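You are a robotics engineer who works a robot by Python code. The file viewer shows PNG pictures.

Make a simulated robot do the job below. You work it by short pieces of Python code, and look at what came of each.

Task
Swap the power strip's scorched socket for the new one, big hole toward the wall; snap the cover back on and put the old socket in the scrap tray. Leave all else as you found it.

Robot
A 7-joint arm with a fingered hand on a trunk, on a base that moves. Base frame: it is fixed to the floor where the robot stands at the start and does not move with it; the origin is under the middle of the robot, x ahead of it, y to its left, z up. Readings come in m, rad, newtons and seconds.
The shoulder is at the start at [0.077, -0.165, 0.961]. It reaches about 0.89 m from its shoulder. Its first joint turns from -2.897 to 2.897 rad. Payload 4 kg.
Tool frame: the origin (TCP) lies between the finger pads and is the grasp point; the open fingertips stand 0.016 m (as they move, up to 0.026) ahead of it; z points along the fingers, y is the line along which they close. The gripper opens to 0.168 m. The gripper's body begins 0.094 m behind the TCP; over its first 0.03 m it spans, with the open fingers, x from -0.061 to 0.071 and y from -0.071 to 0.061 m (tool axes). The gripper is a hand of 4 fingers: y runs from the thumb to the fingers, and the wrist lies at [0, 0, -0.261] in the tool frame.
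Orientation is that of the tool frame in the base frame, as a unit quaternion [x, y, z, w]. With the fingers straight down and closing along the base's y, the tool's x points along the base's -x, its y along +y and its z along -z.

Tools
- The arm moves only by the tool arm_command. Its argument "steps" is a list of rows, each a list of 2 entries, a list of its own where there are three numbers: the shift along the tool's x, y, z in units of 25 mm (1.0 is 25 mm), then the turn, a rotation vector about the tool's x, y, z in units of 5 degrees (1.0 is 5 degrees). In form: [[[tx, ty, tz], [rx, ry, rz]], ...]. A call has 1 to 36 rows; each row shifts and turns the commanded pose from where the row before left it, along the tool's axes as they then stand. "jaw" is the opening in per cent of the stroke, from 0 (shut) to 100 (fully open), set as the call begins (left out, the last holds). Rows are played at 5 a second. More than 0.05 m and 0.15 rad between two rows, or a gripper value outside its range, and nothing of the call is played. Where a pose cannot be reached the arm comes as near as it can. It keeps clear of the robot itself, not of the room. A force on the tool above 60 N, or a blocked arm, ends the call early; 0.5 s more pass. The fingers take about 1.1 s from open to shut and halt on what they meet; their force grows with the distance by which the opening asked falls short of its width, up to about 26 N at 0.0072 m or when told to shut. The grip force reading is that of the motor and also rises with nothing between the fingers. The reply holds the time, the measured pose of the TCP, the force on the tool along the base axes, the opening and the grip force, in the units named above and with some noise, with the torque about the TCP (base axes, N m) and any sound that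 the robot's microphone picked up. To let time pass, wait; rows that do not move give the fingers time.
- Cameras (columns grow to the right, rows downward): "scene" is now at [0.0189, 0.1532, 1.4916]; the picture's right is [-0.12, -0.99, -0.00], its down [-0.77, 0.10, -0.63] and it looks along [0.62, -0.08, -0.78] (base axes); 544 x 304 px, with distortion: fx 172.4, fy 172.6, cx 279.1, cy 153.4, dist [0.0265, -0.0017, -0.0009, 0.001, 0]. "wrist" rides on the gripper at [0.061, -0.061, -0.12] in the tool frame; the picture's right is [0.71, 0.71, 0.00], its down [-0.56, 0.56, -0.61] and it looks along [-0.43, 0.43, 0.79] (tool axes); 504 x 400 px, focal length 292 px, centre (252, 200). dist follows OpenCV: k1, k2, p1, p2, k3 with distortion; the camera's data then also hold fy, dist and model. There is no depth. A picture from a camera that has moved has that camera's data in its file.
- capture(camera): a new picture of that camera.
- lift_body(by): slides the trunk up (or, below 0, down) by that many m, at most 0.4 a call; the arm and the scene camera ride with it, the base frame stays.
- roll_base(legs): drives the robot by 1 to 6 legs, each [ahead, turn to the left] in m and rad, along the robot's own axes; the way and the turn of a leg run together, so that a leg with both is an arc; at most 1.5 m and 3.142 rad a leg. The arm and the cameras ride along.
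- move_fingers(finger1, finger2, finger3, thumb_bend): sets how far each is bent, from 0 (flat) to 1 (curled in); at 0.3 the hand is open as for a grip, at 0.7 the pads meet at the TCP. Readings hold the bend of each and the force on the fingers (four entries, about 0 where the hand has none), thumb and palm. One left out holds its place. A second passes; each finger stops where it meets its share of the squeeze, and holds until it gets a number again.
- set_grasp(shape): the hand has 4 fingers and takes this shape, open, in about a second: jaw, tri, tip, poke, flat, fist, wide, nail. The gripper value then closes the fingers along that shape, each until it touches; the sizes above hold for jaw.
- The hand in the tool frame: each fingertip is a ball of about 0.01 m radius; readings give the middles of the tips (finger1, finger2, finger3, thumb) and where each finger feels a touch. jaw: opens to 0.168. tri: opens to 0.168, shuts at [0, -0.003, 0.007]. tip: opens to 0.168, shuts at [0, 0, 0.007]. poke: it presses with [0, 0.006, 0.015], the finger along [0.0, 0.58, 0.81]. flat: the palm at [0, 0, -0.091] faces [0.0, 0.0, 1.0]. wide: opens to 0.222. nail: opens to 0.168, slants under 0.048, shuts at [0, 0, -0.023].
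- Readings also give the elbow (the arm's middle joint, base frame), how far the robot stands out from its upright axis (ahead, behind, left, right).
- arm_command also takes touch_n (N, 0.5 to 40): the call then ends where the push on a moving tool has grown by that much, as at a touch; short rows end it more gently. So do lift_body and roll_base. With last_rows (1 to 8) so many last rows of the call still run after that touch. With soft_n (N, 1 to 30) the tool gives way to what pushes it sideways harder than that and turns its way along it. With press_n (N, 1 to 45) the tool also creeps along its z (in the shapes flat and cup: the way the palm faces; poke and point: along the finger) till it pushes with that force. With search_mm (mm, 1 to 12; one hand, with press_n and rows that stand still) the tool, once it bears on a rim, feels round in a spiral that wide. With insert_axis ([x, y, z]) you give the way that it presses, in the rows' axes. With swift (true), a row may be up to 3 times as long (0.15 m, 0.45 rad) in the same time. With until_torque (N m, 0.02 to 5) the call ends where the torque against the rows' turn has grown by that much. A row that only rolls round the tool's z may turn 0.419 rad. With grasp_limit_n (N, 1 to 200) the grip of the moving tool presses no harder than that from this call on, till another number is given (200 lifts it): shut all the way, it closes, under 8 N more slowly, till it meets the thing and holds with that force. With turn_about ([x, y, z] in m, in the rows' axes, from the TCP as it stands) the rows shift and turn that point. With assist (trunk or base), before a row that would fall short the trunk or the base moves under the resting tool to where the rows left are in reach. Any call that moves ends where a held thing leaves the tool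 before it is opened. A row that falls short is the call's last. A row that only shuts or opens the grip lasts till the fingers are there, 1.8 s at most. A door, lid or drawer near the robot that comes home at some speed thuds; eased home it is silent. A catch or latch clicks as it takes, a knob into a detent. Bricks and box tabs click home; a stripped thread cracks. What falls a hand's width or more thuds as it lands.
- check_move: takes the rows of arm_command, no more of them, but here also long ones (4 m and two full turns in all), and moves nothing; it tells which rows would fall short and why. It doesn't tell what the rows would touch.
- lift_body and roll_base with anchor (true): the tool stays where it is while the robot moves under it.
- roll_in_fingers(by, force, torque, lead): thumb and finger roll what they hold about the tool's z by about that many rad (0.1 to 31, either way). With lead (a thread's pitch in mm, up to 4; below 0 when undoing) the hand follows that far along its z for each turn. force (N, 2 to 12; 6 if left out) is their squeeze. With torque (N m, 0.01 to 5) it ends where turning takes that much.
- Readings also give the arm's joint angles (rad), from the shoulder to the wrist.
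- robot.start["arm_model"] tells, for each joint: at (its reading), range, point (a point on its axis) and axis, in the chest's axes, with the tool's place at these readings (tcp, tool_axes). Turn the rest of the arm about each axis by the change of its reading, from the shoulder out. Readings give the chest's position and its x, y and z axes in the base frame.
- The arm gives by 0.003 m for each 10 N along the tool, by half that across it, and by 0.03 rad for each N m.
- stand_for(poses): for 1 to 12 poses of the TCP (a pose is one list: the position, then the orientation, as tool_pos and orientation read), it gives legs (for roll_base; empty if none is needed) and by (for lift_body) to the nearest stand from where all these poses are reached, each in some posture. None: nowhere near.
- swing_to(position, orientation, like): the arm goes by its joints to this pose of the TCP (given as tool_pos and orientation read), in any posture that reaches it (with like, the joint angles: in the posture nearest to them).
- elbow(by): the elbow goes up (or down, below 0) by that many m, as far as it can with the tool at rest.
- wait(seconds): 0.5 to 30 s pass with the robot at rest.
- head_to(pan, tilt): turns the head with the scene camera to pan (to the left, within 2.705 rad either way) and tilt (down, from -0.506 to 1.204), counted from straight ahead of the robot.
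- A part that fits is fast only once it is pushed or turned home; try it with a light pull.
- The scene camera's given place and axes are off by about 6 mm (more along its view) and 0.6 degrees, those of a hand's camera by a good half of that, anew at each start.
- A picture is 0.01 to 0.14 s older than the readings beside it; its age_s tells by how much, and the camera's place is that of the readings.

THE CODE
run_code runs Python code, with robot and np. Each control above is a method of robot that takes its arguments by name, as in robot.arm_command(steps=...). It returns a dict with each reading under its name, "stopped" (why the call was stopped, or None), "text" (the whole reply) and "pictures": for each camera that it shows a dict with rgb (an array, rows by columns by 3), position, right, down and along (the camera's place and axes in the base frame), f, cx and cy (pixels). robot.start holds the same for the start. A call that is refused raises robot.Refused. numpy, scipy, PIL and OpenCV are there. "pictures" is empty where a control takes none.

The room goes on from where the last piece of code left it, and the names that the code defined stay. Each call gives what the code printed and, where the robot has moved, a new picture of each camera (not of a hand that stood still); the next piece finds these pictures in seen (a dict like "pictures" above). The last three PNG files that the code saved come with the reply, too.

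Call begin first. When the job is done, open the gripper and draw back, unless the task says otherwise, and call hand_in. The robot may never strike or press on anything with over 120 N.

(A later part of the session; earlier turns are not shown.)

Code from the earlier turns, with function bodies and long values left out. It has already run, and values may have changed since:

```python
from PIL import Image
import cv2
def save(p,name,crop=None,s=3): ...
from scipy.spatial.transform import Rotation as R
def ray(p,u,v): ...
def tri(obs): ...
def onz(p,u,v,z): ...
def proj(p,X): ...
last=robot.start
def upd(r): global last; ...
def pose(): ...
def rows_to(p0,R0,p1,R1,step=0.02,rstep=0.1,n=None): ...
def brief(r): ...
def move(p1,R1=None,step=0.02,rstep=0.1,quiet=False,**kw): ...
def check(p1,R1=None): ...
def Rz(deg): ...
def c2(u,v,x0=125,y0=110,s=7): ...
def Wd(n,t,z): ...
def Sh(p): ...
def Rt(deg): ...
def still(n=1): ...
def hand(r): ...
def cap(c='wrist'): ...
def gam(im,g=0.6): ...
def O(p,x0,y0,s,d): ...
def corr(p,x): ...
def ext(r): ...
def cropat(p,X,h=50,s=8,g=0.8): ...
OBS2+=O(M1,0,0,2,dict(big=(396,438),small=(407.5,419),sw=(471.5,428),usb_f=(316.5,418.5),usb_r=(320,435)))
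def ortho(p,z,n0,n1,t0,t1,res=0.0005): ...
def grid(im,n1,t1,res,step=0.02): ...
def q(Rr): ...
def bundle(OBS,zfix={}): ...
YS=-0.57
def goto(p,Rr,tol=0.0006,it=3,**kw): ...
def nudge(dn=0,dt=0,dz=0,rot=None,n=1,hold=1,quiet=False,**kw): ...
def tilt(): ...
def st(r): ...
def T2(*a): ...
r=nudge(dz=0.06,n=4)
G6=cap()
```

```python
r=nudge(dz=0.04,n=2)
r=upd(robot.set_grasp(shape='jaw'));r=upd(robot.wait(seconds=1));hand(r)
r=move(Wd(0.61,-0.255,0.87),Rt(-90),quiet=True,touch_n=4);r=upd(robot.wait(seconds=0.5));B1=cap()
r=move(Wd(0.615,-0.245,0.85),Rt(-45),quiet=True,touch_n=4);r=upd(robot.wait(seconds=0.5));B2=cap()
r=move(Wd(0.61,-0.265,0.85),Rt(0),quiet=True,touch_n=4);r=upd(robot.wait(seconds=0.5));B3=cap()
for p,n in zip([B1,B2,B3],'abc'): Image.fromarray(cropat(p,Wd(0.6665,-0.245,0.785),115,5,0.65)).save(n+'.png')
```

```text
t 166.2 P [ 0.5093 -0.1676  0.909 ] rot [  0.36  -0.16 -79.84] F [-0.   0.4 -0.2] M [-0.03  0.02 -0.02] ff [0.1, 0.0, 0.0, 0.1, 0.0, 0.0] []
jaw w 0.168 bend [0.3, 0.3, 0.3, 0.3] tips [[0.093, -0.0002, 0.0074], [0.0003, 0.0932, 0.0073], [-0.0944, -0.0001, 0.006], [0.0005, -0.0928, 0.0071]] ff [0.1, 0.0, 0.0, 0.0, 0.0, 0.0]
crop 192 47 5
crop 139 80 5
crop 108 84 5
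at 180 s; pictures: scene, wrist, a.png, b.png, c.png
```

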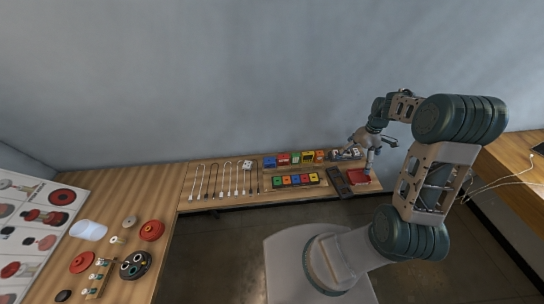

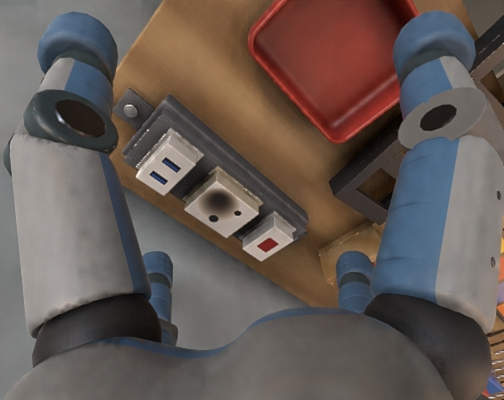

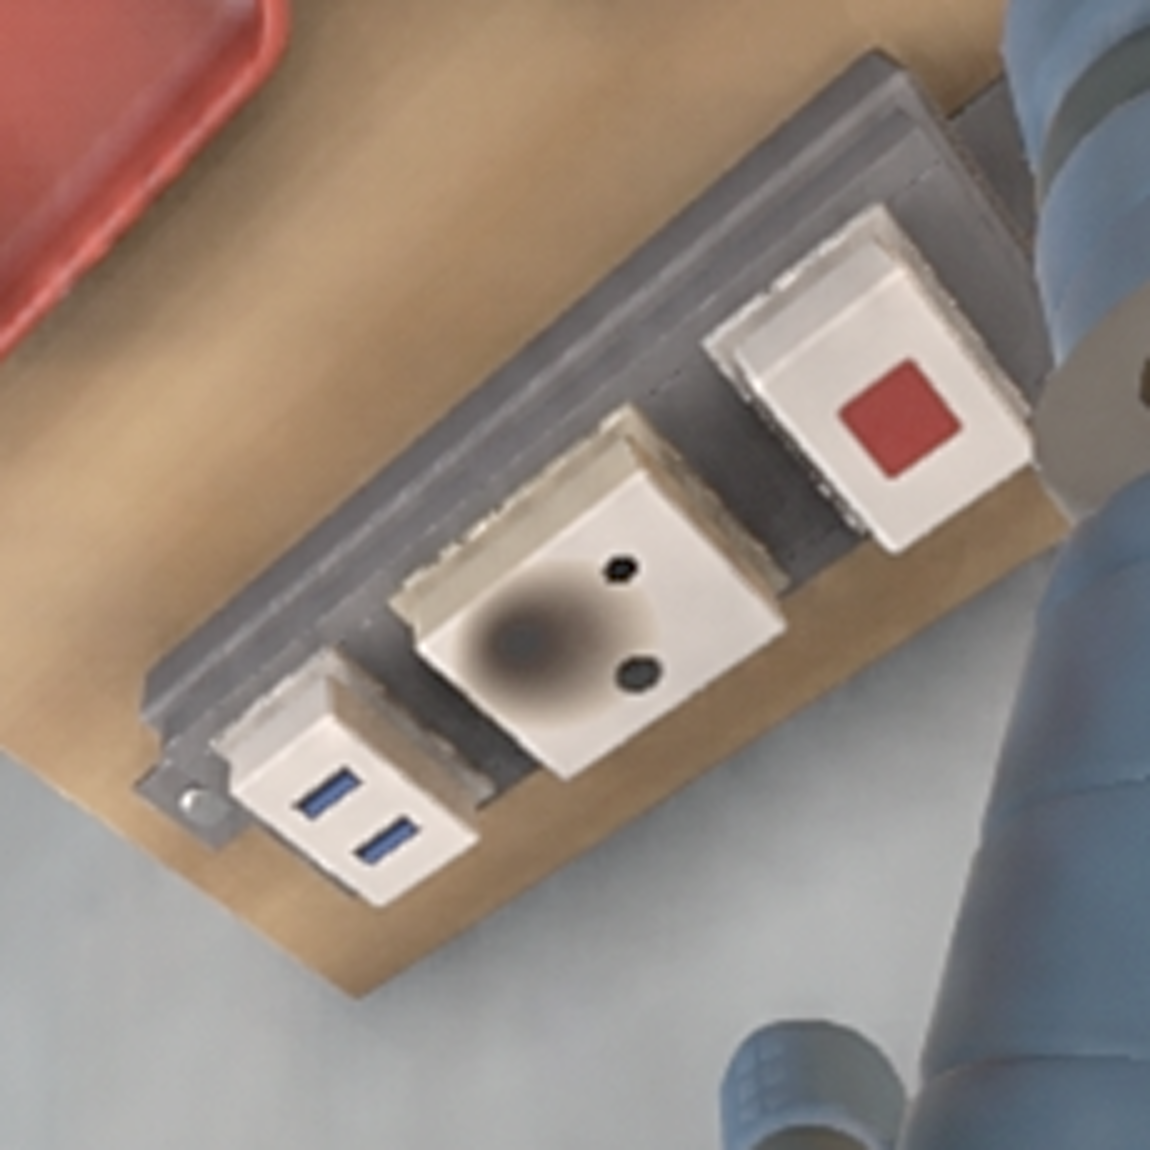

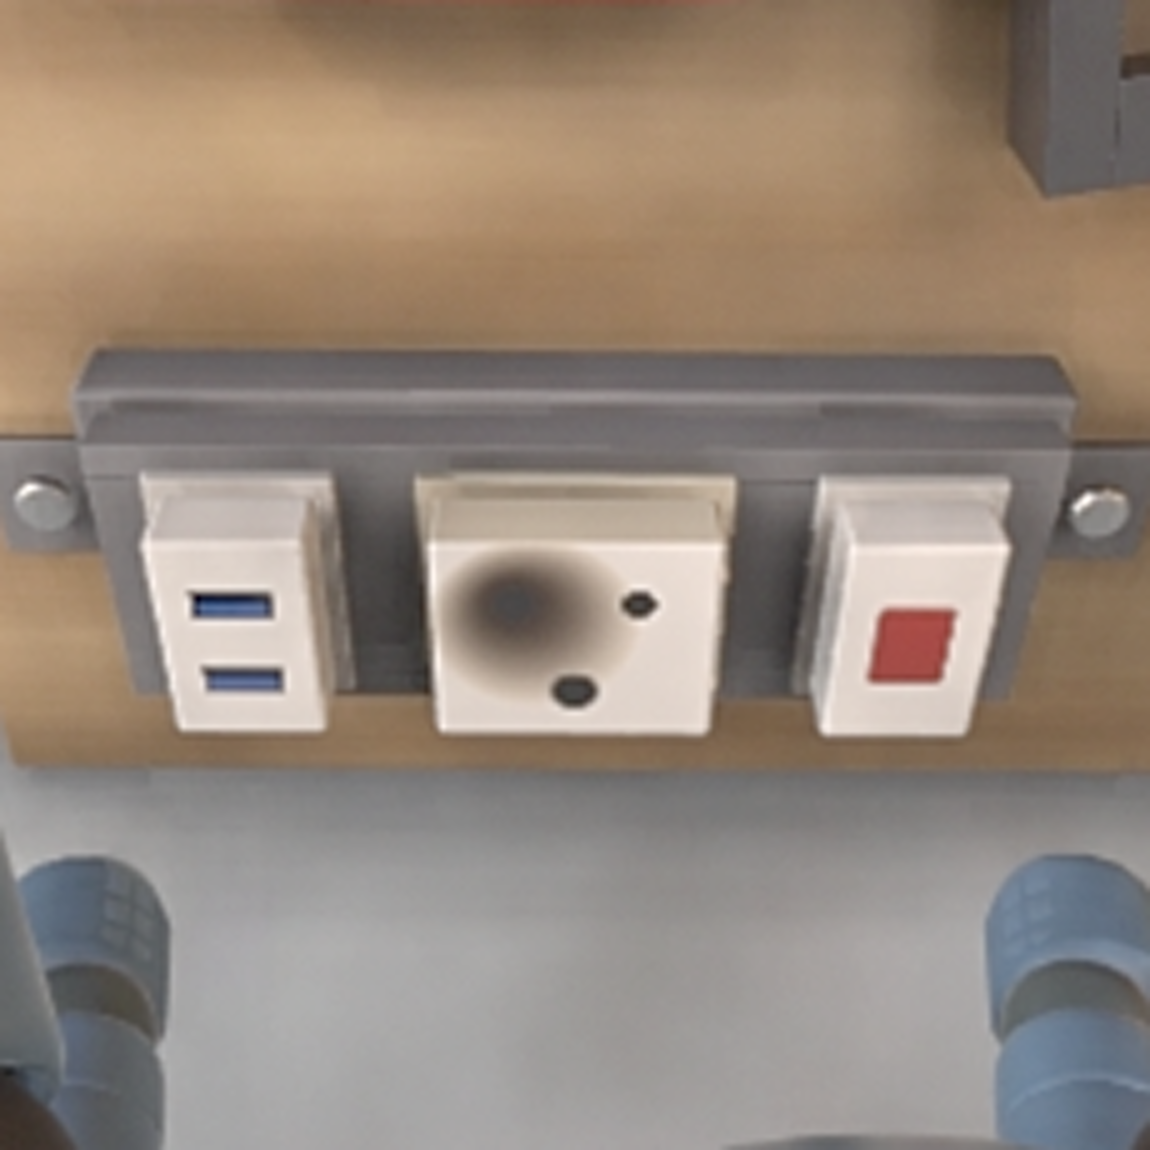

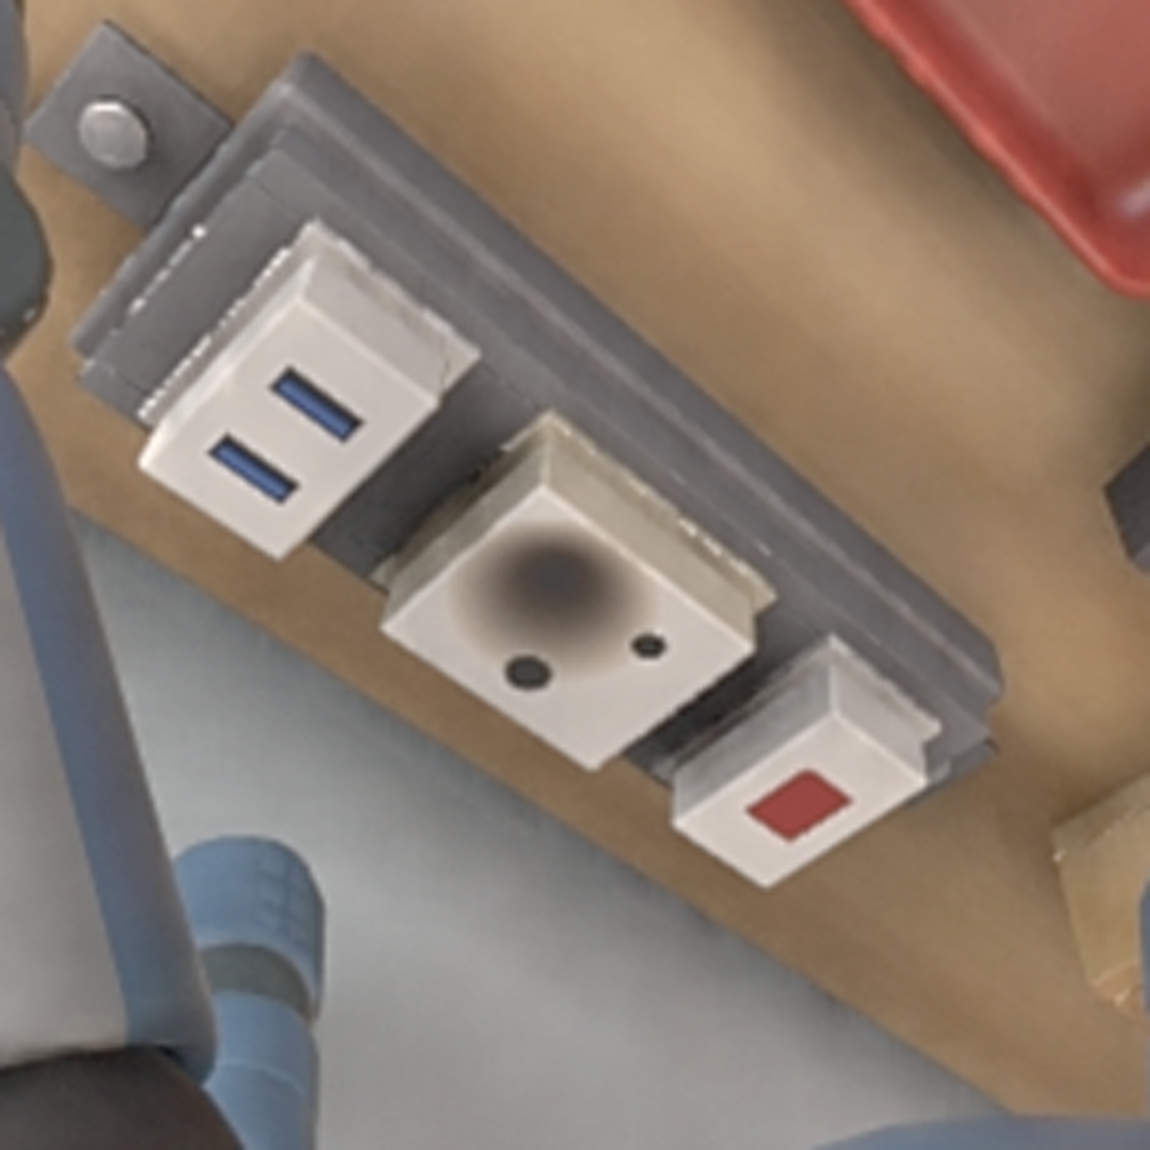

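```python
OBS3=list(OBS2)
OBS3+=O(B1,192,47,5,dict(big=(638,674),small=(620,569),usb_f=(328,795),usb_r=(387,841),sw=(900,418),sock_fL=(640,472),sock_fR=(417,647),sock_rR=(567,779),sock_rL=(787,627),fl_fL=(627,405),fl_fR=(390,603),shelf=(356,1000),base_fL=(878,47),baseT_fL=(903,70),up_fL=(915,128),baseT_fR=(142,715)))
OBS3+=O(B2,139,80,5,dict(big=(574,691),small=(639,604),usb_f=(232,605),usb_r=(244,680),sw=(913,645),sock_fR=(430,541),sock_fL=(725,543),sock_rR=(440,733),sock_rL=(708,735),fl_fR=(415,477),fl_fL=(737,479),base_fR=(97,348),base_fL=(1058,357),baseT_fR=(74,398),baseT_fL=(1076,403),up_fR=(80,444),up_fL=(1072,449),up_rR=(137,692),shelf=(15,765)))
OBS3+=O(B3,108,84,5,dict(big=(528,673),small=(649,646),usb_f=(317,405),usb_r=(254,470),sw=(799,805),sock_fR=(545,487),sock_rR=(382,628),sock_rL=(592,772),sock_fL=(754,645),fl_fR=(552,410),fl_fL=(777,595),base_fR=(307,50),baseT_fR=(287,85),up_fR=(277,148),up_rR=(80,380),baseT_fL=(1003,690),up_fL=(990,733),tab_fR=(107,20),tab_rR=(25,133)))
HE,PTS=bundle(OBS3,dict(shelf=0.7595,base_fL=0.7595,base_fR=0.7595))
for k,v in PTS.items(): print(k,Sh(v))
```

```text
he [-0.0018 -0.0023 -0.0043 -0.0026  0.0007  0.0047] sd [0.0006 0.0009 0.0017 0.0017 0.002  0.0031] rms px 0.2445413715252078
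baseT_fL [ 0.6401 -0.1666  0.7741]
baseT_fR [ 0.6384 -0.3245  0.7739]
base_fL [ 0.6408 -0.1658  0.7596]
base_fR [ 0.6385 -0.3246  0.7595]
big [ 0.6766 -0.2459  0.802 ]
cov_fL [ 0.6396 -0.1659  0.7976]
cov_fR [ 0.6376 -0.3247  0.7971]
cov_rL [ 0.6957 -0.1667  0.7981]
cov_rR [ 0.6939 -0.3252  0.7985]
covb_fL [ 0.6394 -0.1663  0.7762]
covb_fR [ 0.6377 -0.3249  0.7759]
fl_fL [ 0.6454 -0.2214  0.7889]
fl_fR [ 0.645  -0.27    0.7886]
n_big [0.6652 0.2659 0.7862]
n_fL [0.6358 0.2466 0.7856]
n_fR [0.6757 0.2325 0.787 ]
n_rL [0.6475 0.2814 0.7854]
n_rR [0.6883 0.2676 0.7863]
n_sL [0.6504 0.2525 0.7864]
n_sR [0.6683 0.2463 0.7864]
nf_fL [0.6317 0.2446 0.7725]
nf_fR [0.6778 0.229  0.7733]
nf_rL [0.6458 0.2851 0.7725]
shelf [ 0.7338 -0.3603  0.7594]
small [ 0.6593 -0.2362  0.8019]
sock_fL [ 0.6483 -0.2241  0.8014]
sock_fR [ 0.6476 -0.2673  0.8018]
sock_rL [ 0.6862 -0.224   0.8019]
sock_rR [ 0.686  -0.2679  0.8013]
sw [ 0.6678 -0.1937  0.8017]
tab_fR [ 0.6547 -0.3474  0.76  ]
tab_rR [ 0.677  -0.3475  0.7615]
up_fL [ 0.642  -0.1705  0.7864]
up_fR [ 0.641  -0.3211  0.7852]
up_rR [ 0.6913 -0.3217  0.785 ]
usb_f [ 0.6595 -0.2978  0.8016]
usb_r [ 0.6742 -0.298   0.8018]
at 180 s; pictures: none, as the robot has not moved
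```

```python
def Rtl(yaw,lean):  # lean>0: wrist leans toward -y(tool), away from finger2
    return Rt(yaw)*R.from_euler('x',-lean,degrees=True)
RS=Rtl(-90+YS,3)
print(Sh(RS.apply([0,0,1])),Sh(RS.apply([0,1,0])))
r=move(Wd(0.58,-0.246,0.92),Rt(-90),quiet=True,step=0.015)
r=upd(robot.set_grasp(shape='tip'))
r=upd(robot.arm_command(steps=still(4),jaw=42));hand(r)
r=move(Wd(0.635,-0.246,0.86),RS,quiet=True,touch_n=3);st(r)
r=goto(Wd(0.6535,-0.2458,0.83),RS,step=0.005,touch_n=2);hand(r);print(ext(r));st(r)
A0=cap();save(gam(A0['rgb'],0.8),'a.png',None,2)
```

```text
[ 0.0523 -0.0005 -0.9986] [ 0.9986 -0.0099  0.0523]
tip w 0.0709 bend [0.05, 0.53, 0.04, 0.53] tips [[0.1237, -0.0003, -0.0133], [0.0, 0.0436, 0.006], [-0.1241, -0.0002, -0.0131], [-0.0004, -0.0443, 0.006]] ff [0.1, 0.0, 0.0, 0.0, 0.0, 0.0]
t 190.4 P [ 0.636  -0.2456  0.8596] rot [  2.47  -2.18 -90.72] F [ 0.4  0.  -0.1] M [ 0.02  0.02 -0.02] ff [0.0, 0.0, 0.1, 0.0, 0.1, 0.0] []
at [ 0.6543 -0.2461  0.8303] rot err deg [ 0.437  -0.147  -0.0827] F [1.1, 0.2, -0.3]
tip w 0.0714 bend [0.05, 0.53, 0.04, 0.53] tips [[0.1237, -0.0003, -0.0133], [0.0001, 0.0449, 0.0054], [-0.1241, -0.0002, -0.0131], [-0.0004, -0.0443, 0.006]] ff [0.0, 0.1, 0.0, 0.1, 0.1, 0.0]
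0.08411631310770606
t 196.8 P [ 0.6543 -0.2461  0.8303] rot [  2.81  -2.6  -90.62] F [ 1.1 -0.  -0.3] M [-0.02  0.    0.02] ff [0.0, 0.1, 0.0, 0.1, 0.1, 0.0] []
at 197 s; pictures: scene, wrist, a.png
```

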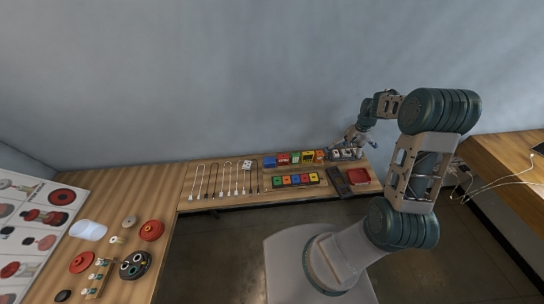

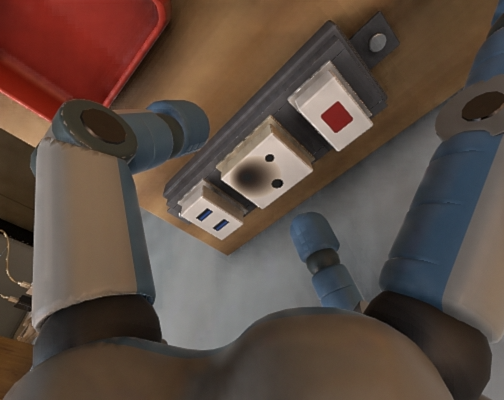

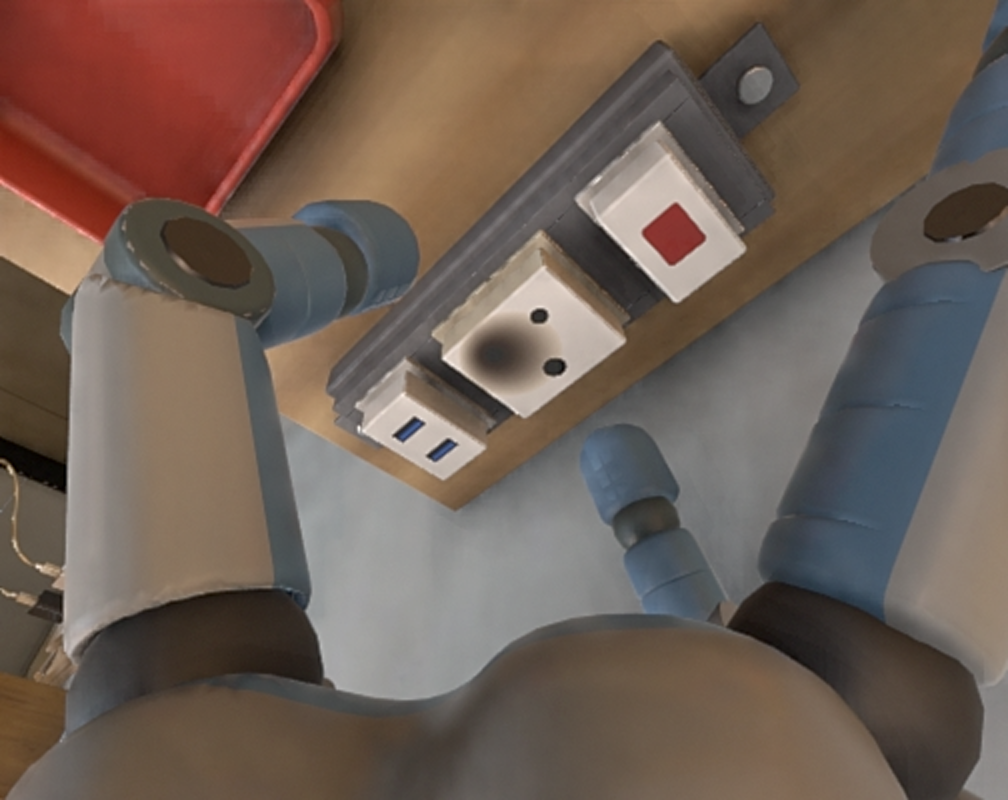

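```python
def tilt():
    Rr=pose()[1];z=Sh(Rr.apply([0,0,1]));y=Sh(Rr.apply([0,1,0]))
    return np.degrees([z[0],z[1],np.arctan2(-y[0],y[1])])
def tipsW(r=None):
    r=r or last;p=np.array(r['tool_pos']);Rr=R.from_quat(r['orientation'])
    return np.array([Sh(p+Rr.apply(t)) for t in r['fingertips']])
r=nudge(dz=-0.026,dn=-0.0005,n=8,touch_n=2);print(tipsW())
A1=cap()
r=upd(robot.arm_command(steps=still(8),jaw=0,grasp_limit_n=10));hand(r);st(r);print(tipsW())
```

```text
t 198.9 P [ 0.6526 -0.2459  0.8049] rot [  3.43   0.11 -90.74] F [0.8 0.5 0.2] M [ 0.01 -0.01 -0.03] ff [0.1, 0.0, 0.0, 0.0, 0.0, 0.0] []
[[ 0.6531 -0.1222  0.8185]
 [ 0.6977 -0.2463  0.8022]
 [ 0.65   -0.37    0.8176]
 [ 0.6087 -0.2457  0.7963]]
tip w 0.036 bend [0.25, 0.56, 0.27, 0.68] tips [[0.1005, 0.0005, 0.0036], [0.0005, 0.039, 0.0064], [-0.0967, 0.0003, 0.0053], [-0.0002, -0.0135, 0.0056]] ff [0.1, 8.2, 0.0, 0.0, 9.2, 0.1]
t 203.4 P [ 0.6525 -0.246   0.8044] rot [  3.26  -0.03 -90.74] F [-0.3 -0.4 -0.6] M [-0.01  0.09 -0.02] ff [0.1, 8.2, 0.0, 0.0, 9.2, 0.1] ['mean force: [-0.12, 0.06, 0.01]', 'touch: [-, [0.0004, 0.0318, 0.0056], -, [-0.0007, -0.0069, 0.0089]]']
[[ 0.6545 -0.1455  0.8008]
 [ 0.6918 -0.246   0.8002]
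 [ 0.6518 -0.3427  0.7991]
 [ 0.6393 -0.246   0.798 ]]
at 203 s; pictures: scene, wrist
```

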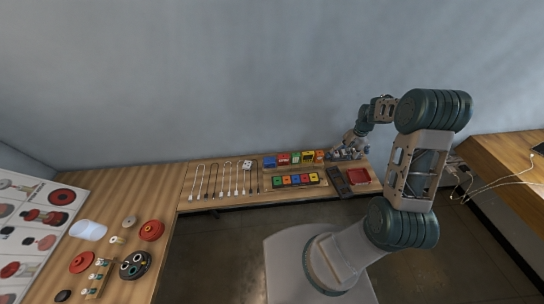

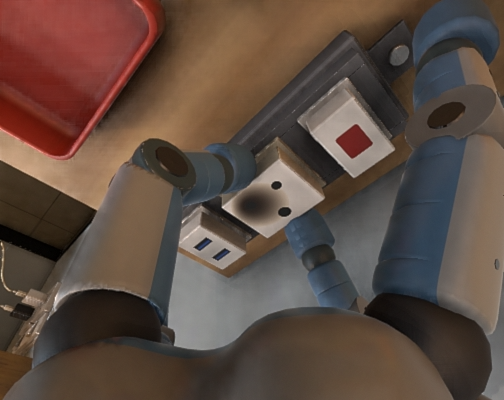

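```python
r=upd(robot.wait(seconds=0.5));hand(r);st(r)
A2=cap();A2r=last
if abs(r['fingertips'][0][0])>0.085 and abs(r['fingertips'][2][0])>0.085:
    for i in range(4):
        r=nudge(dz=0.0015,hold=2);print('   ',r['fingertips'])
        if r['stopped']: break
```

```text
tip w 0.036 bend [0.27, 0.56, 0.27, 0.68] tips [[0.0973, 0.0003, 0.0053], [0.0005, 0.039, 0.0064], [-0.0967, 0.0003, 0.0053], [-0.0002, -0.0135, 0.0056]] ff [0.0, 8.2, 0.0, 0.0, 9.1, 0.0]
t 203.9 P [ 0.6525 -0.246   0.8044] rot [  3.26  -0.03 -90.74] F [-0.4 -0.6  1.3] M [-0.    0.03 -0.02] ff [0.0, 8.2, 0.0, 0.0, 9.1, 0.0] ['mean force: [-0.12, -0.15, 0.5]', 'touch: [-, [-0.0001, 0.0319, 0.006], -, [-0.0006, -0.0067, 0.009]]']
t 204.8 P [ 0.6526 -0.246   0.8045] rot [  3.27   0.13 -90.74] F [ 0.2  0.9 -1.7] M [-0.01  0.02  0.  ] ff [0.0, 8.0, 0.1, 0.0, 8.2, 0.0] ['mean force: [-0.2, 0.18, -1.65]', 'touch: [-, [0.0009, 0.0318, 0.0064], -, [-0.0012, -0.0072, 0.0079]]']
    [[0.0973, 0.0003, 0.0053], [0.0005, 0.039, 0.0064], [-0.0967, 0.0003, 0.0053], [-0.0002, -0.0135, 0.0056]]
t 205.4 P [ 0.6527 -0.246   0.8051] rot [  3.11   0.15 -90.74] F [ 0.2 -0.2 -5.4] M [-0.    0.09  0.01] ff [0.1, 7.5, 0.0, 0.0, 7.2, 0.1] ['mean force: [0.45, 0.25, -5.54]', 'touch: [-, [0.0001, 0.0318, 0.006], -, [-0.0006, -0.0057, 0.0073]]']
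    [[0.0973, 0.0003, 0.0053], [0.0005, 0.039, 0.0064], [-0.0967, 0.0003, 0.0053], [-0.0002, -0.0135, 0.0056]]
t 206.1 P [ 0.6527 -0.247   0.8078] rot [  3.59   0.09 -90.74] F [-0.  -0.1  0.3] M [-0.02  0.01  0.01] ff [0.0, 8.1, 0.0, 0.0, 8.2, 0.1] ['mean force: [-0.12, -0.02, -0.05]', 'touch: [-, [-0.0002, 0.0321, 0.0065], -, [-0.0007, -0.0061, 0.0078]]', 'heard: pop']
    [[0.0973, 0.0003, 0.0053], [0.0005, 0.039, 0.0064], [-0.0967, 0.0003, 0.0053], [-0.0002, -0.0135, 0.0056]]
t 206.8 P [ 0.654  -0.2461  0.8091] rot [  3.43   0.11 -90.74] F [ 0.2 -0.6 -0.4] M [ 0.    0.01 -0.01] ff [0.1, 8.2, 0.0, 0.0, 8.0, 0.0] ['mean force: [-0.28, -0.07, -0.14]', 'touch: [-, [-0.0002, 0.0321, 0.0061], -, [-0.0002, -0.006, 0.007]]']
    [[0.0973, 0.0003, 0.0053], [0.0005, 0.039, 0.0064], [-0.0967, 0.0003, 0.0053], [-0.0002, -0.0135, 0.0056]]
at 207 s; pictures: scene, wrist
```

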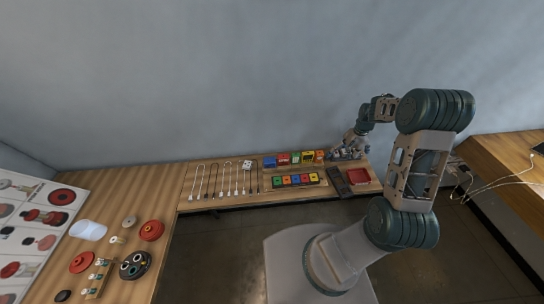

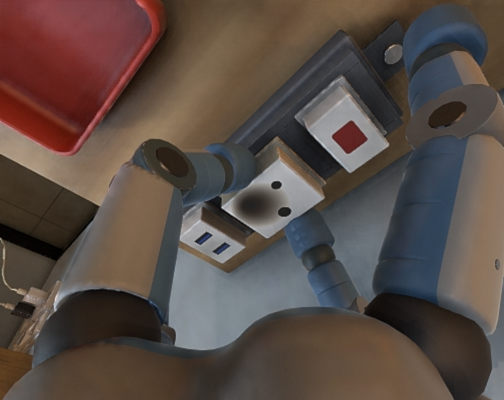

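```python
A3=cap();A3r=last
r=nudge(dz=0.008,n=4,hold=2,touch_n=5);A4=cap();A4r=last
r=nudge(dz=0.02,n=5,hold=2);A5=cap();A5r=last
r=nudge(dz=0.04,dn=-0.04,n=5,hold=2);A6=cap();A6r=last;hand(r)
save(gam(A5['rgb'],0.7),'a.png',(150,70,400,300),4);save(gam(A6['rgb'],0.7),'b.png',None,2)
```

```text
t 208.7 P [ 0.6509 -0.2453  0.8183] rot [  3.44   0.11 -90.65] F [-2.2  0.3  2.2] M [-0.04 -0.   -0.01] ff [0.0, 1.7, 0.0, 0.0, 1.7, 0.1] ['mean force: [-0.82, -0.02, 0.52]', 'touch: [-, [-0.002, 0.0276, 0.0144], -, [0.0002, 0.0007, 0.0078]]', 'stopped in row 6: the held thing left the tool; the commanded pose is now the measured one']
t 209.8 P [ 0.6524 -0.2462  0.823 ] rot [  3.53   0.18 -90.66] F [-0.2 -0.5  0.3] M [-0.05  0.01  0.01] ff [0.0, 0.1, 0.0, 0.1, 0.0, 0.1] ['stopped in row 3: the held thing left the tool; the commanded pose is now the measured one']
t 212.4 P [ 0.6113 -0.2452  0.8625] rot [  3.43   0.11 -90.74] F [-0.5  0.4  0. ] M [-0.03  0.04 -0.01] ff [0.1, 0.1, 0.0, 0.1, 0.0, 0.0] ['mean force: [-0.18, -0.03, 0.07]']
tip w 0.0 bend [0.17, 0.7, 0.18, 0.7] tips [[0.1105, -0.0001, -0.0017], [-0.0003, 0.009, 0.0059], [-0.1087, 0.0002, -0.0007], [0.0001, -0.0044, 0.0061]] ff [0.1, 0.1, 0.0, 0.1, 0.0, 0.0]
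at 212 s; pictures: scene, wrist, a.png, b.png
```

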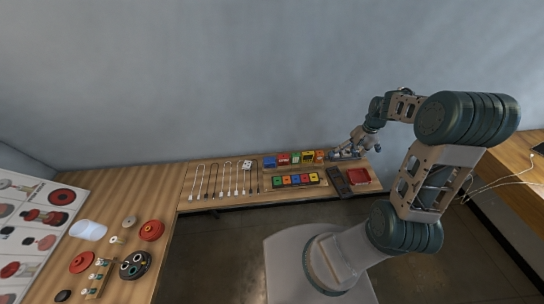

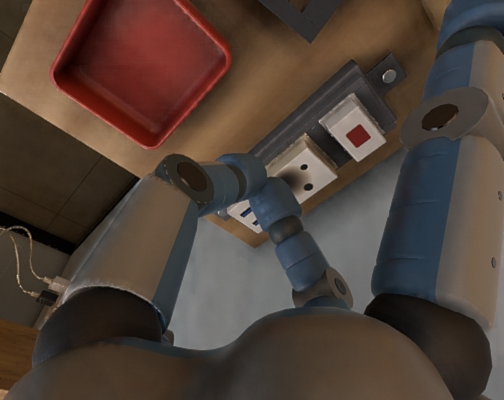

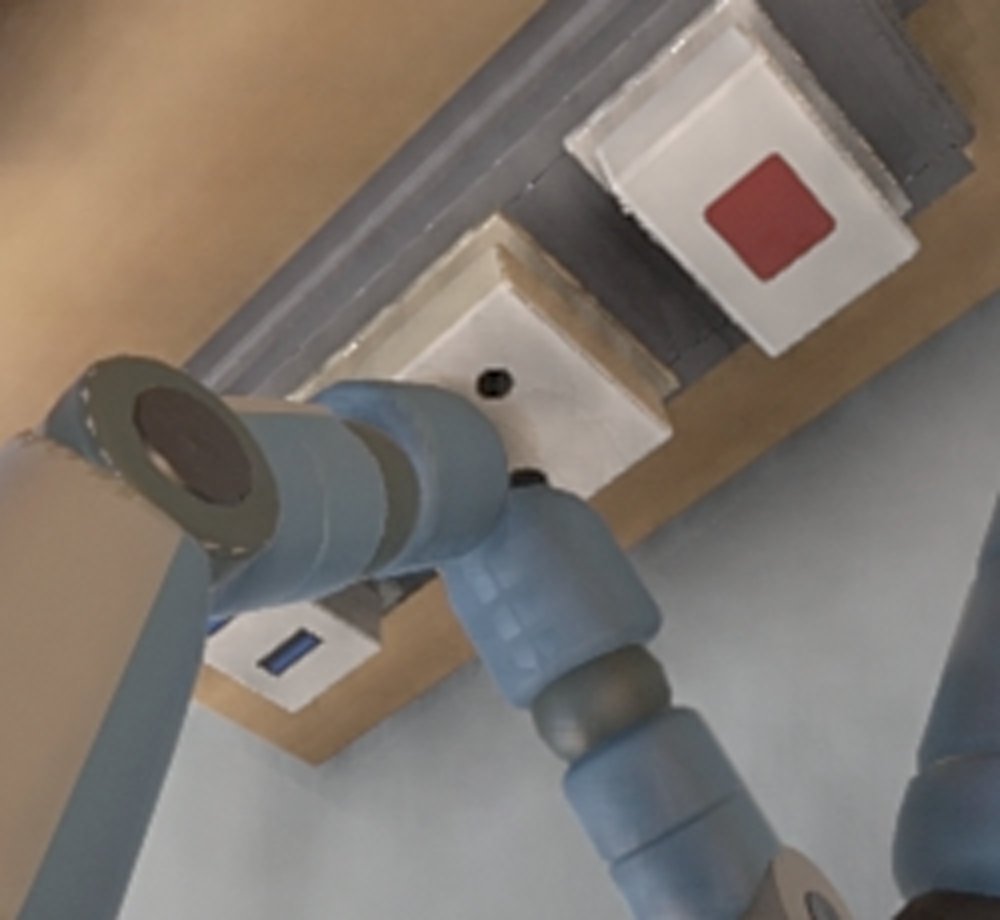

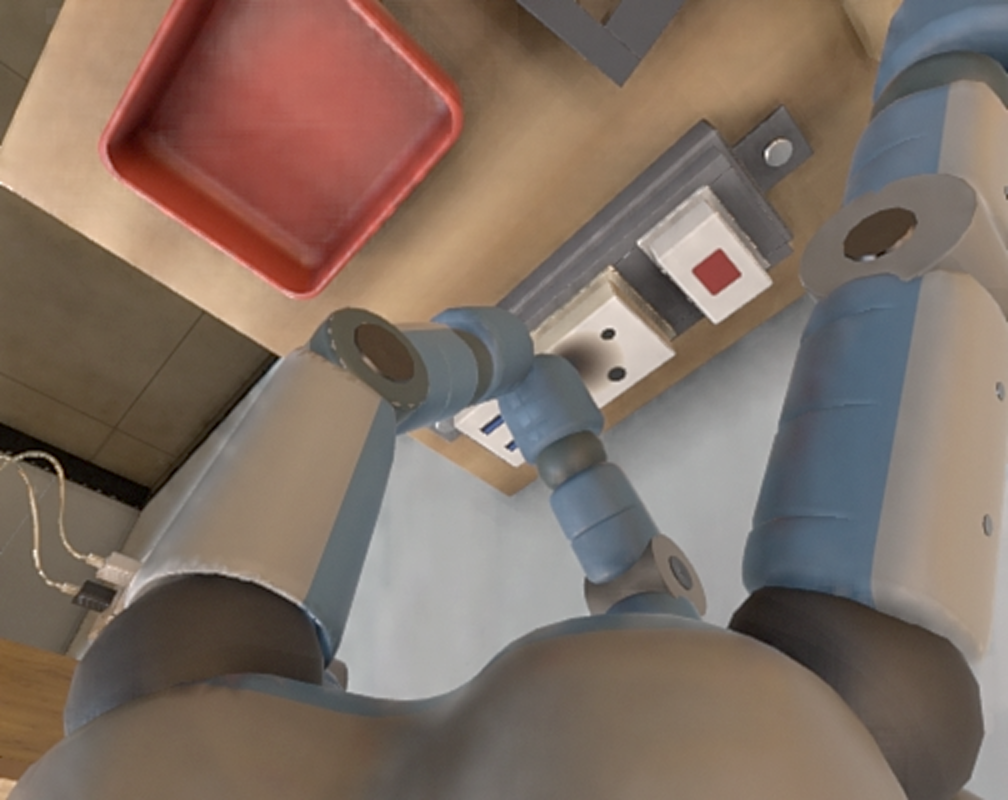

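```python
ims=[cv2.resize(gam(p['rgb'],0.7)[110:290,170:370],None,fx=3.2,fy=3.2,interpolation=cv2.INTER_CUBIC) for p in [A1,A2,A3,A4]]
Image.fromarray(np.vstack([np.hstack(ims[:2]),np.hstack(ims[2:])])).save('a.png')
for x in [A2r,A3r,A4r,A5r]: print(x['time'],x['bend'],x['fingertips'],x['gripper_width'],x['finger_force'])
print(A4r['text'])
```

```text
203.9 [0.27, 0.56, 0.27, 0.68] [[0.0973, 0.0003, 0.0053], [0.0005, 0.039, 0.0064], [-0.0967, 0.0003, 0.0053], [-0.0002, -0.0135, 0.0056]] 0.036 10.5
206.8 [0.27, 0.56, 0.27, 0.68] [[0.0973, 0.0003, 0.0053], [0.0005, 0.039, 0.0064], [-0.0967, 0.0003, 0.0053], [-0.0002, -0.0135, 0.0056]] 0.0353 9.8
208.7 [0.23, 0.62, 0.23, 0.72] [[0.102, 0.0001, 0.003], [-0.0003, 0.0272, 0.0041], [-0.1022, 0.0001, 0.0033], [0.0001, -0.0057, 0.0052]] 0.0243 4.9
209.8 [0.19, 0.65, 0.2, 0.7] [[0.1074, -0.0001, -0.0003], [0.0001, 0.0214, 0.0033], [-0.1062, 0.0003, 0.0016], [-0.0005, 0.0012, 0.0028]] 0.017 9.9
time: 208.7
tool_pos: [0.6874, -0.1063, 0.8183]
orientation: [0.634, 0.772, 0.024, 0.018]
force: [-2.2, -0.2, 2.2]
mean force: [-0.82, -0.02, 0.52]
moment: [-0.04, -0.01, -0.01]
gripper_width: 0.0243
finger_force: 4.9
shape: tip
bend: [0.23, 0.62, 0.23, 0.72]
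finger forces: [0.0, 1.7, 0.0, 0.0, 1.7, 0.1]
fingertips: [[0.102, 0.0001, 0.003], [-0.0003, 0.0272, 0.0041], [-0.1022, 0.0001, 0.0033], [0.0001, -0.0057, 0.0052]]
touch: [-, [-0.002, 0.0276, 0.0144], -, [0.0002, 0.0007, 0.0078]]
joint angles: [1.271, -1.016, 0.487, 1.85, -0.023, 0.745, -0.215]
elbow: [0.4387, -0.1042, 1.2495]
joints allow a turn about the tool's z of: [3.316, -2.793]
trunk travel left (down, up): [-0.52, 0.07]
robot x, y, heading: [0.1464, 0.0345, 0.219]
stands out: [0.575, 0.258, 0.267, 0.369]
chest position: [0.1472, 0.0327, 1.0367]
chest axes: [[0.976, 0.2179, 0.0], [-0.2179, 0.976, 0.0001], [0.0, -0.0001, 1.0]]
head pan, tilt: [-0.124, 0.894]
stopped in row 6: the held thing left the tool; the commanded pose is now the measured one
at 212 s; pictures: a.png
```

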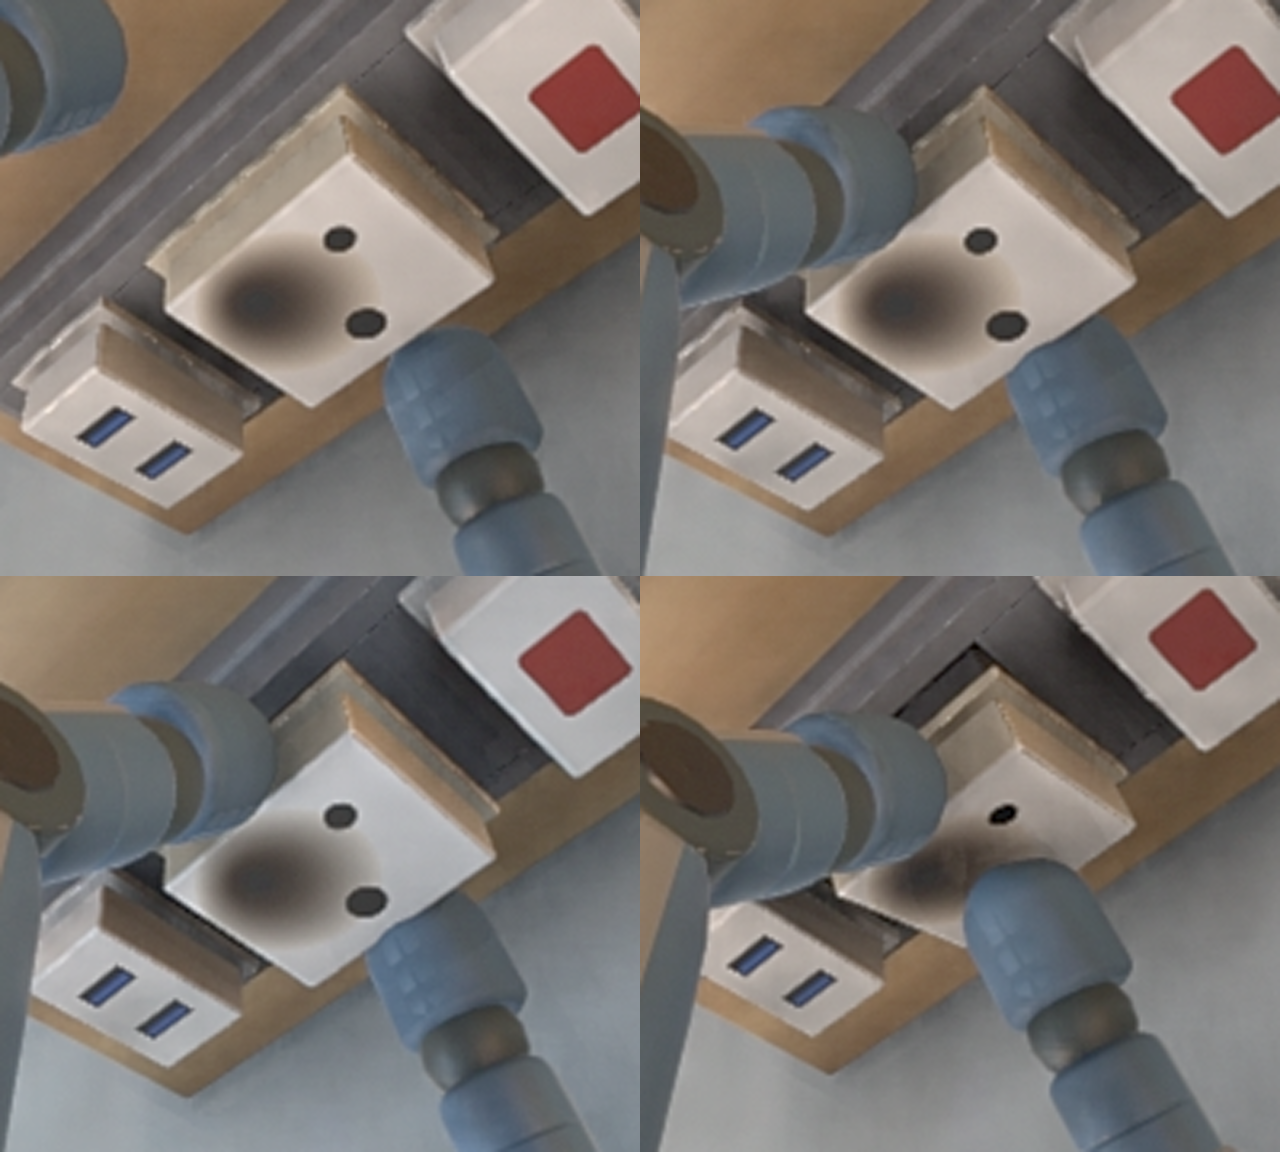

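```python
R0S=Rt(-90+YS)
r=move(Wd(0.60,-0.246,0.87),R0S,quiet=True)
r=upd(robot.arm_command(steps=still(6),jaw=39));hand(r)
r=upd(robot.wait(seconds=0.5));D1=cap()
r=goto(Wd(0.654,-0.246,0.832),R0S,step=0.005,touch_n=2);hand(r);print(ext(r));st(r);print(tipsW())
D2=cap()
def overlay(p,pts,x0,y0,x1,y1,s=5,g=0.75,lines=[]):
    im=cv2.resize(gam(p['rgb'][y0:y1,x0:x1],g),None,fx=s,fy=s,interpolation=cv2.INTER_CUBIC)
    c=corr(p,HE)
    for X in pts:
        u,v=(proj(c,X)[0]-[x0,y0])*s
        cv2.drawMarker(im,(int(u),int(v)),(0,255,0),cv2.MARKER_CROSS,10,1)
    for L in lines:
        uv=((proj(c,np.array(L))-[x0,y0])*s)
        cv2.polylines(im,[uv.round().astype(np.int32)],True,(0,255,255),1,cv2.LINE_AA)
    return im
KS=['big','small','sw','usb_f','usb_r','sock_fL','sock_fR','sock_rL','sock_rR','fl_fL','fl_fR']
Image.fromarray(overlay(D2,[PTS[k] for k in KS],170,60,400,260)).save('a.png')
Image.fromarray(overlay(D1,[PTS[k] for k in KS],200,80,400,260)).save('b.png')
```

```text
tip w 0.0649 bend [0.05, 0.55, 0.04, 0.54] tips [[0.1239, -0.0008, -0.0123], [0.0001, 0.0421, 0.007], [-0.1238, 0.0001, -0.0128], [0.0006, -0.0428, 0.0063]] ff [0.1, 0.0, 0.0, 0.0, 0.0, 0.1]
at [ 0.6525 -0.2458  0.8314] rot err deg [0.1294 0.3384 0.4776] F [0.2, 0.2, 0.0]
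tip w 0.0649 bend [0.05, 0.55, 0.04, 0.54] tips [[0.1239, -0.0008, -0.0123], [0.0001, 0.0421, 0.007], [-0.1238, 0.0001, -0.0128], [0.0006, -0.0428, 0.0063]] ff [0.0, 0.1, 0.0, 0.0, 0.0, 0.0]
0.08587332045144946
t 223.9 P [ 0.6525 -0.2458  0.8314] rot [  0.13  -0.34 -90.09] F [0.2 0.2 0. ] M [-0.   -0.02 -0.01] ff [0.0, 0.1, 0.0, 0.0, 0.0, 0.0] []
[[ 0.6519 -0.1218  0.843 ]
 [ 0.6946 -0.2458  0.8245]
 [ 0.6524 -0.3695  0.8449]
 [ 0.6097 -0.2451  0.825 ]]
at 224 s; pictures: scene, wrist, a.png, b.png
```

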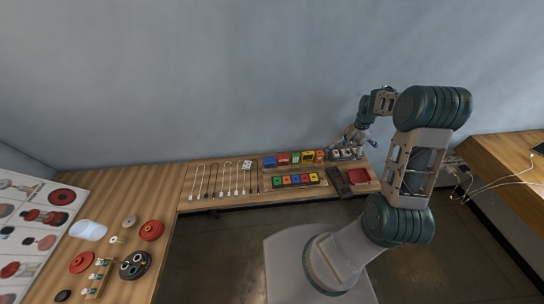

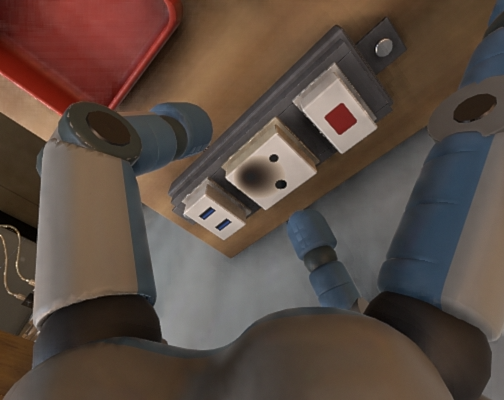

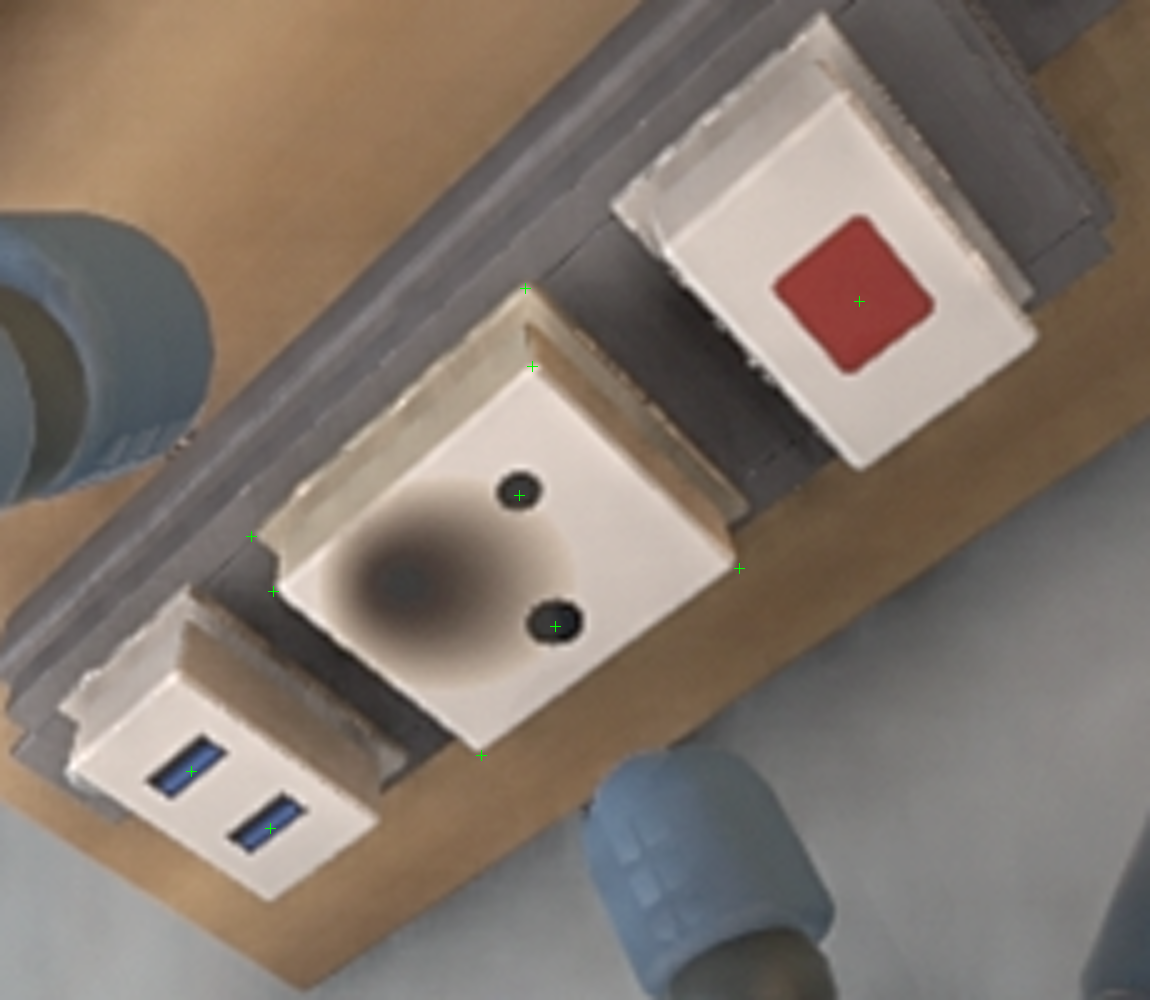

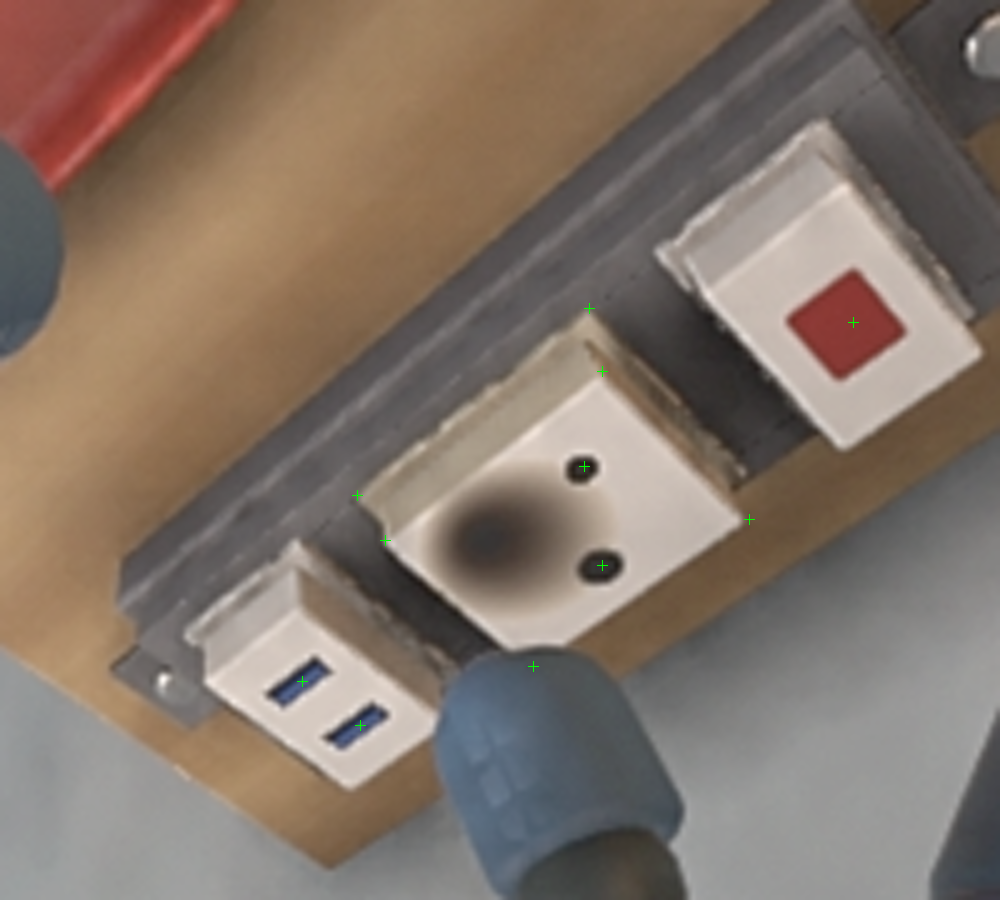

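```python
r=nudge(dz=-0.028,dn=0.001,rot=(0.3,0.1,-0.3),n=8,touch_n=2);print(tipsW())
r=upd(robot.wait(seconds=0.5));st(r);print(tipsW())
```

```text
t 226.1 P [ 0.6537 -0.2464  0.8029] rot [ -0.37  -0.45 -90.42] F [ 0.4 -0.2 -0.1] M [-0.04  0.03  0.05] ff [0.0, 0.0, 0.0, 0.1, 0.1, 0.0] []
[[ 0.6539 -0.1224  0.8142]
 [ 0.6958 -0.2467  0.7956]
 [ 0.653  -0.3701  0.8167]
 [ 0.6109 -0.2456  0.7969]]
t 226.6 P [ 0.6538 -0.2465  0.8028] rot [ -0.37  -0.45 -90.42] F [0.4 0.1 0.4] M [ 0.04  0.02 -0.01] ff [0.0, 0.0, 0.1, 0.0, 0.0, 0.0] ['mean force: [0.23, -0.04, 0.11]']
[[ 0.654  -0.1225  0.8141]
 [ 0.6958 -0.2468  0.7955]
 [ 0.6531 -0.3702  0.8166]
 [ 0.611  -0.2457  0.7968]]
at 227 s; pictures: scene, wrist
```

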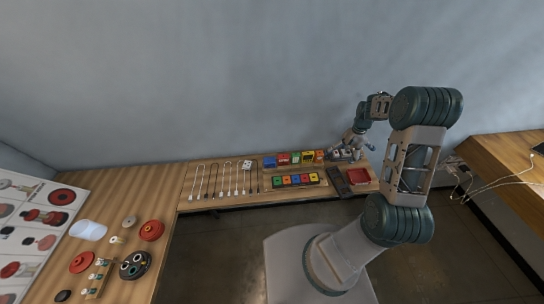

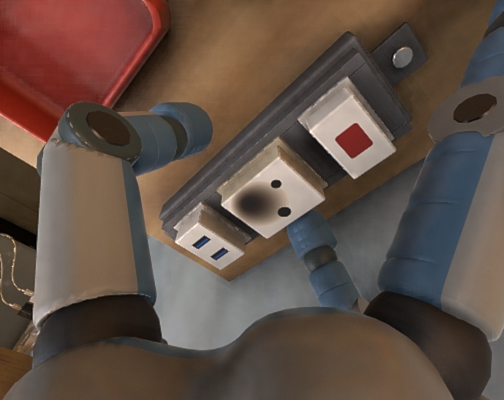

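```python
r=nudge(dz=0.0013,dt=0.0005,rot=(0.1,-0.2,0),hold=2);print(tipsW())
r=upd(robot.arm_command(steps=still(8),jaw=0,grasp_limit_n=9));hand(r);st(r);print(tipsW())
r=upd(robot.wait(seconds=0.5));hand(r);st(r)
```

```text
t 227.3 P [ 0.6545 -0.247   0.8051] rot [ -0.23   0.11 -90.5 ] F [0.3 0.3 0. ] M [ 0.02 -0.    0.  ] ff [0.0, 0.0, 0.0, 0.1, 0.0, 0.1] ['mean force: [-0.25, -0.07, -0.2]']
[[ 0.6548 -0.1231  0.8176]
 [ 0.6966 -0.2472  0.7979]
 [ 0.6536 -0.3708  0.8177]
 [ 0.6117 -0.246   0.799 ]]
tip w 0.0346 bend [0.27, 0.57, 0.25, 0.67] tips [[0.0968, -0.001, 0.0049], [-0.0004, 0.0379, 0.0063], [-0.1001, -0.0002, 0.0055], [0.0008, -0.0142, 0.0054]] ff [0.0, 8.3, 0.0, 0.0, 8.0, 0.0]
t 231.2 P [ 0.6546 -0.247   0.8049] rot [ -0.23   0.11 -90.5 ] F [ 0.3 -0.3  0.6] M [-0.01 -0.04  0.  ] ff [0.0, 8.3, 0.0, 0.0, 8.0, 0.0] ['mean force: [0.32, 0.11, 0.03]', 'touch: [-, [0.0, 0.0308, 0.0065], -, [0.0003, -0.0063, 0.0058]]']
[[ 0.6544 -0.1502  0.8002]
 [ 0.6925 -0.2477  0.7984]
 [ 0.6535 -0.3471  0.7992]
 [ 0.6404 -0.2461  0.7996]]
tip w 0.0346 bend [0.28, 0.57, 0.27, 0.67] tips [[0.0968, -0.001, 0.0049], [-0.0004, 0.0379, 0.0063], [-0.098, 0.0002, 0.0044], [0.0008, -0.0142, 0.0054]] ff [0.0, 8.2, 0.0, 0.1, 7.8, 0.0]
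t 231.7 P [ 0.6546 -0.247   0.8049] rot [ -0.23   0.11 -90.5 ] F [ 0.2 -0.9 -0.8] M [ 0.01 -0.01 -0.02] ff [0.0, 8.2, 0.0, 0.1, 7.8, 0.0] ['mean force: [0.33, 0.12, 0.24]', 'touch: [-, [-0.0001, 0.0313, 0.0059], -, [0.0, -0.0066, 0.0057]]']
at 232 s; pictures: scene, wrist
```

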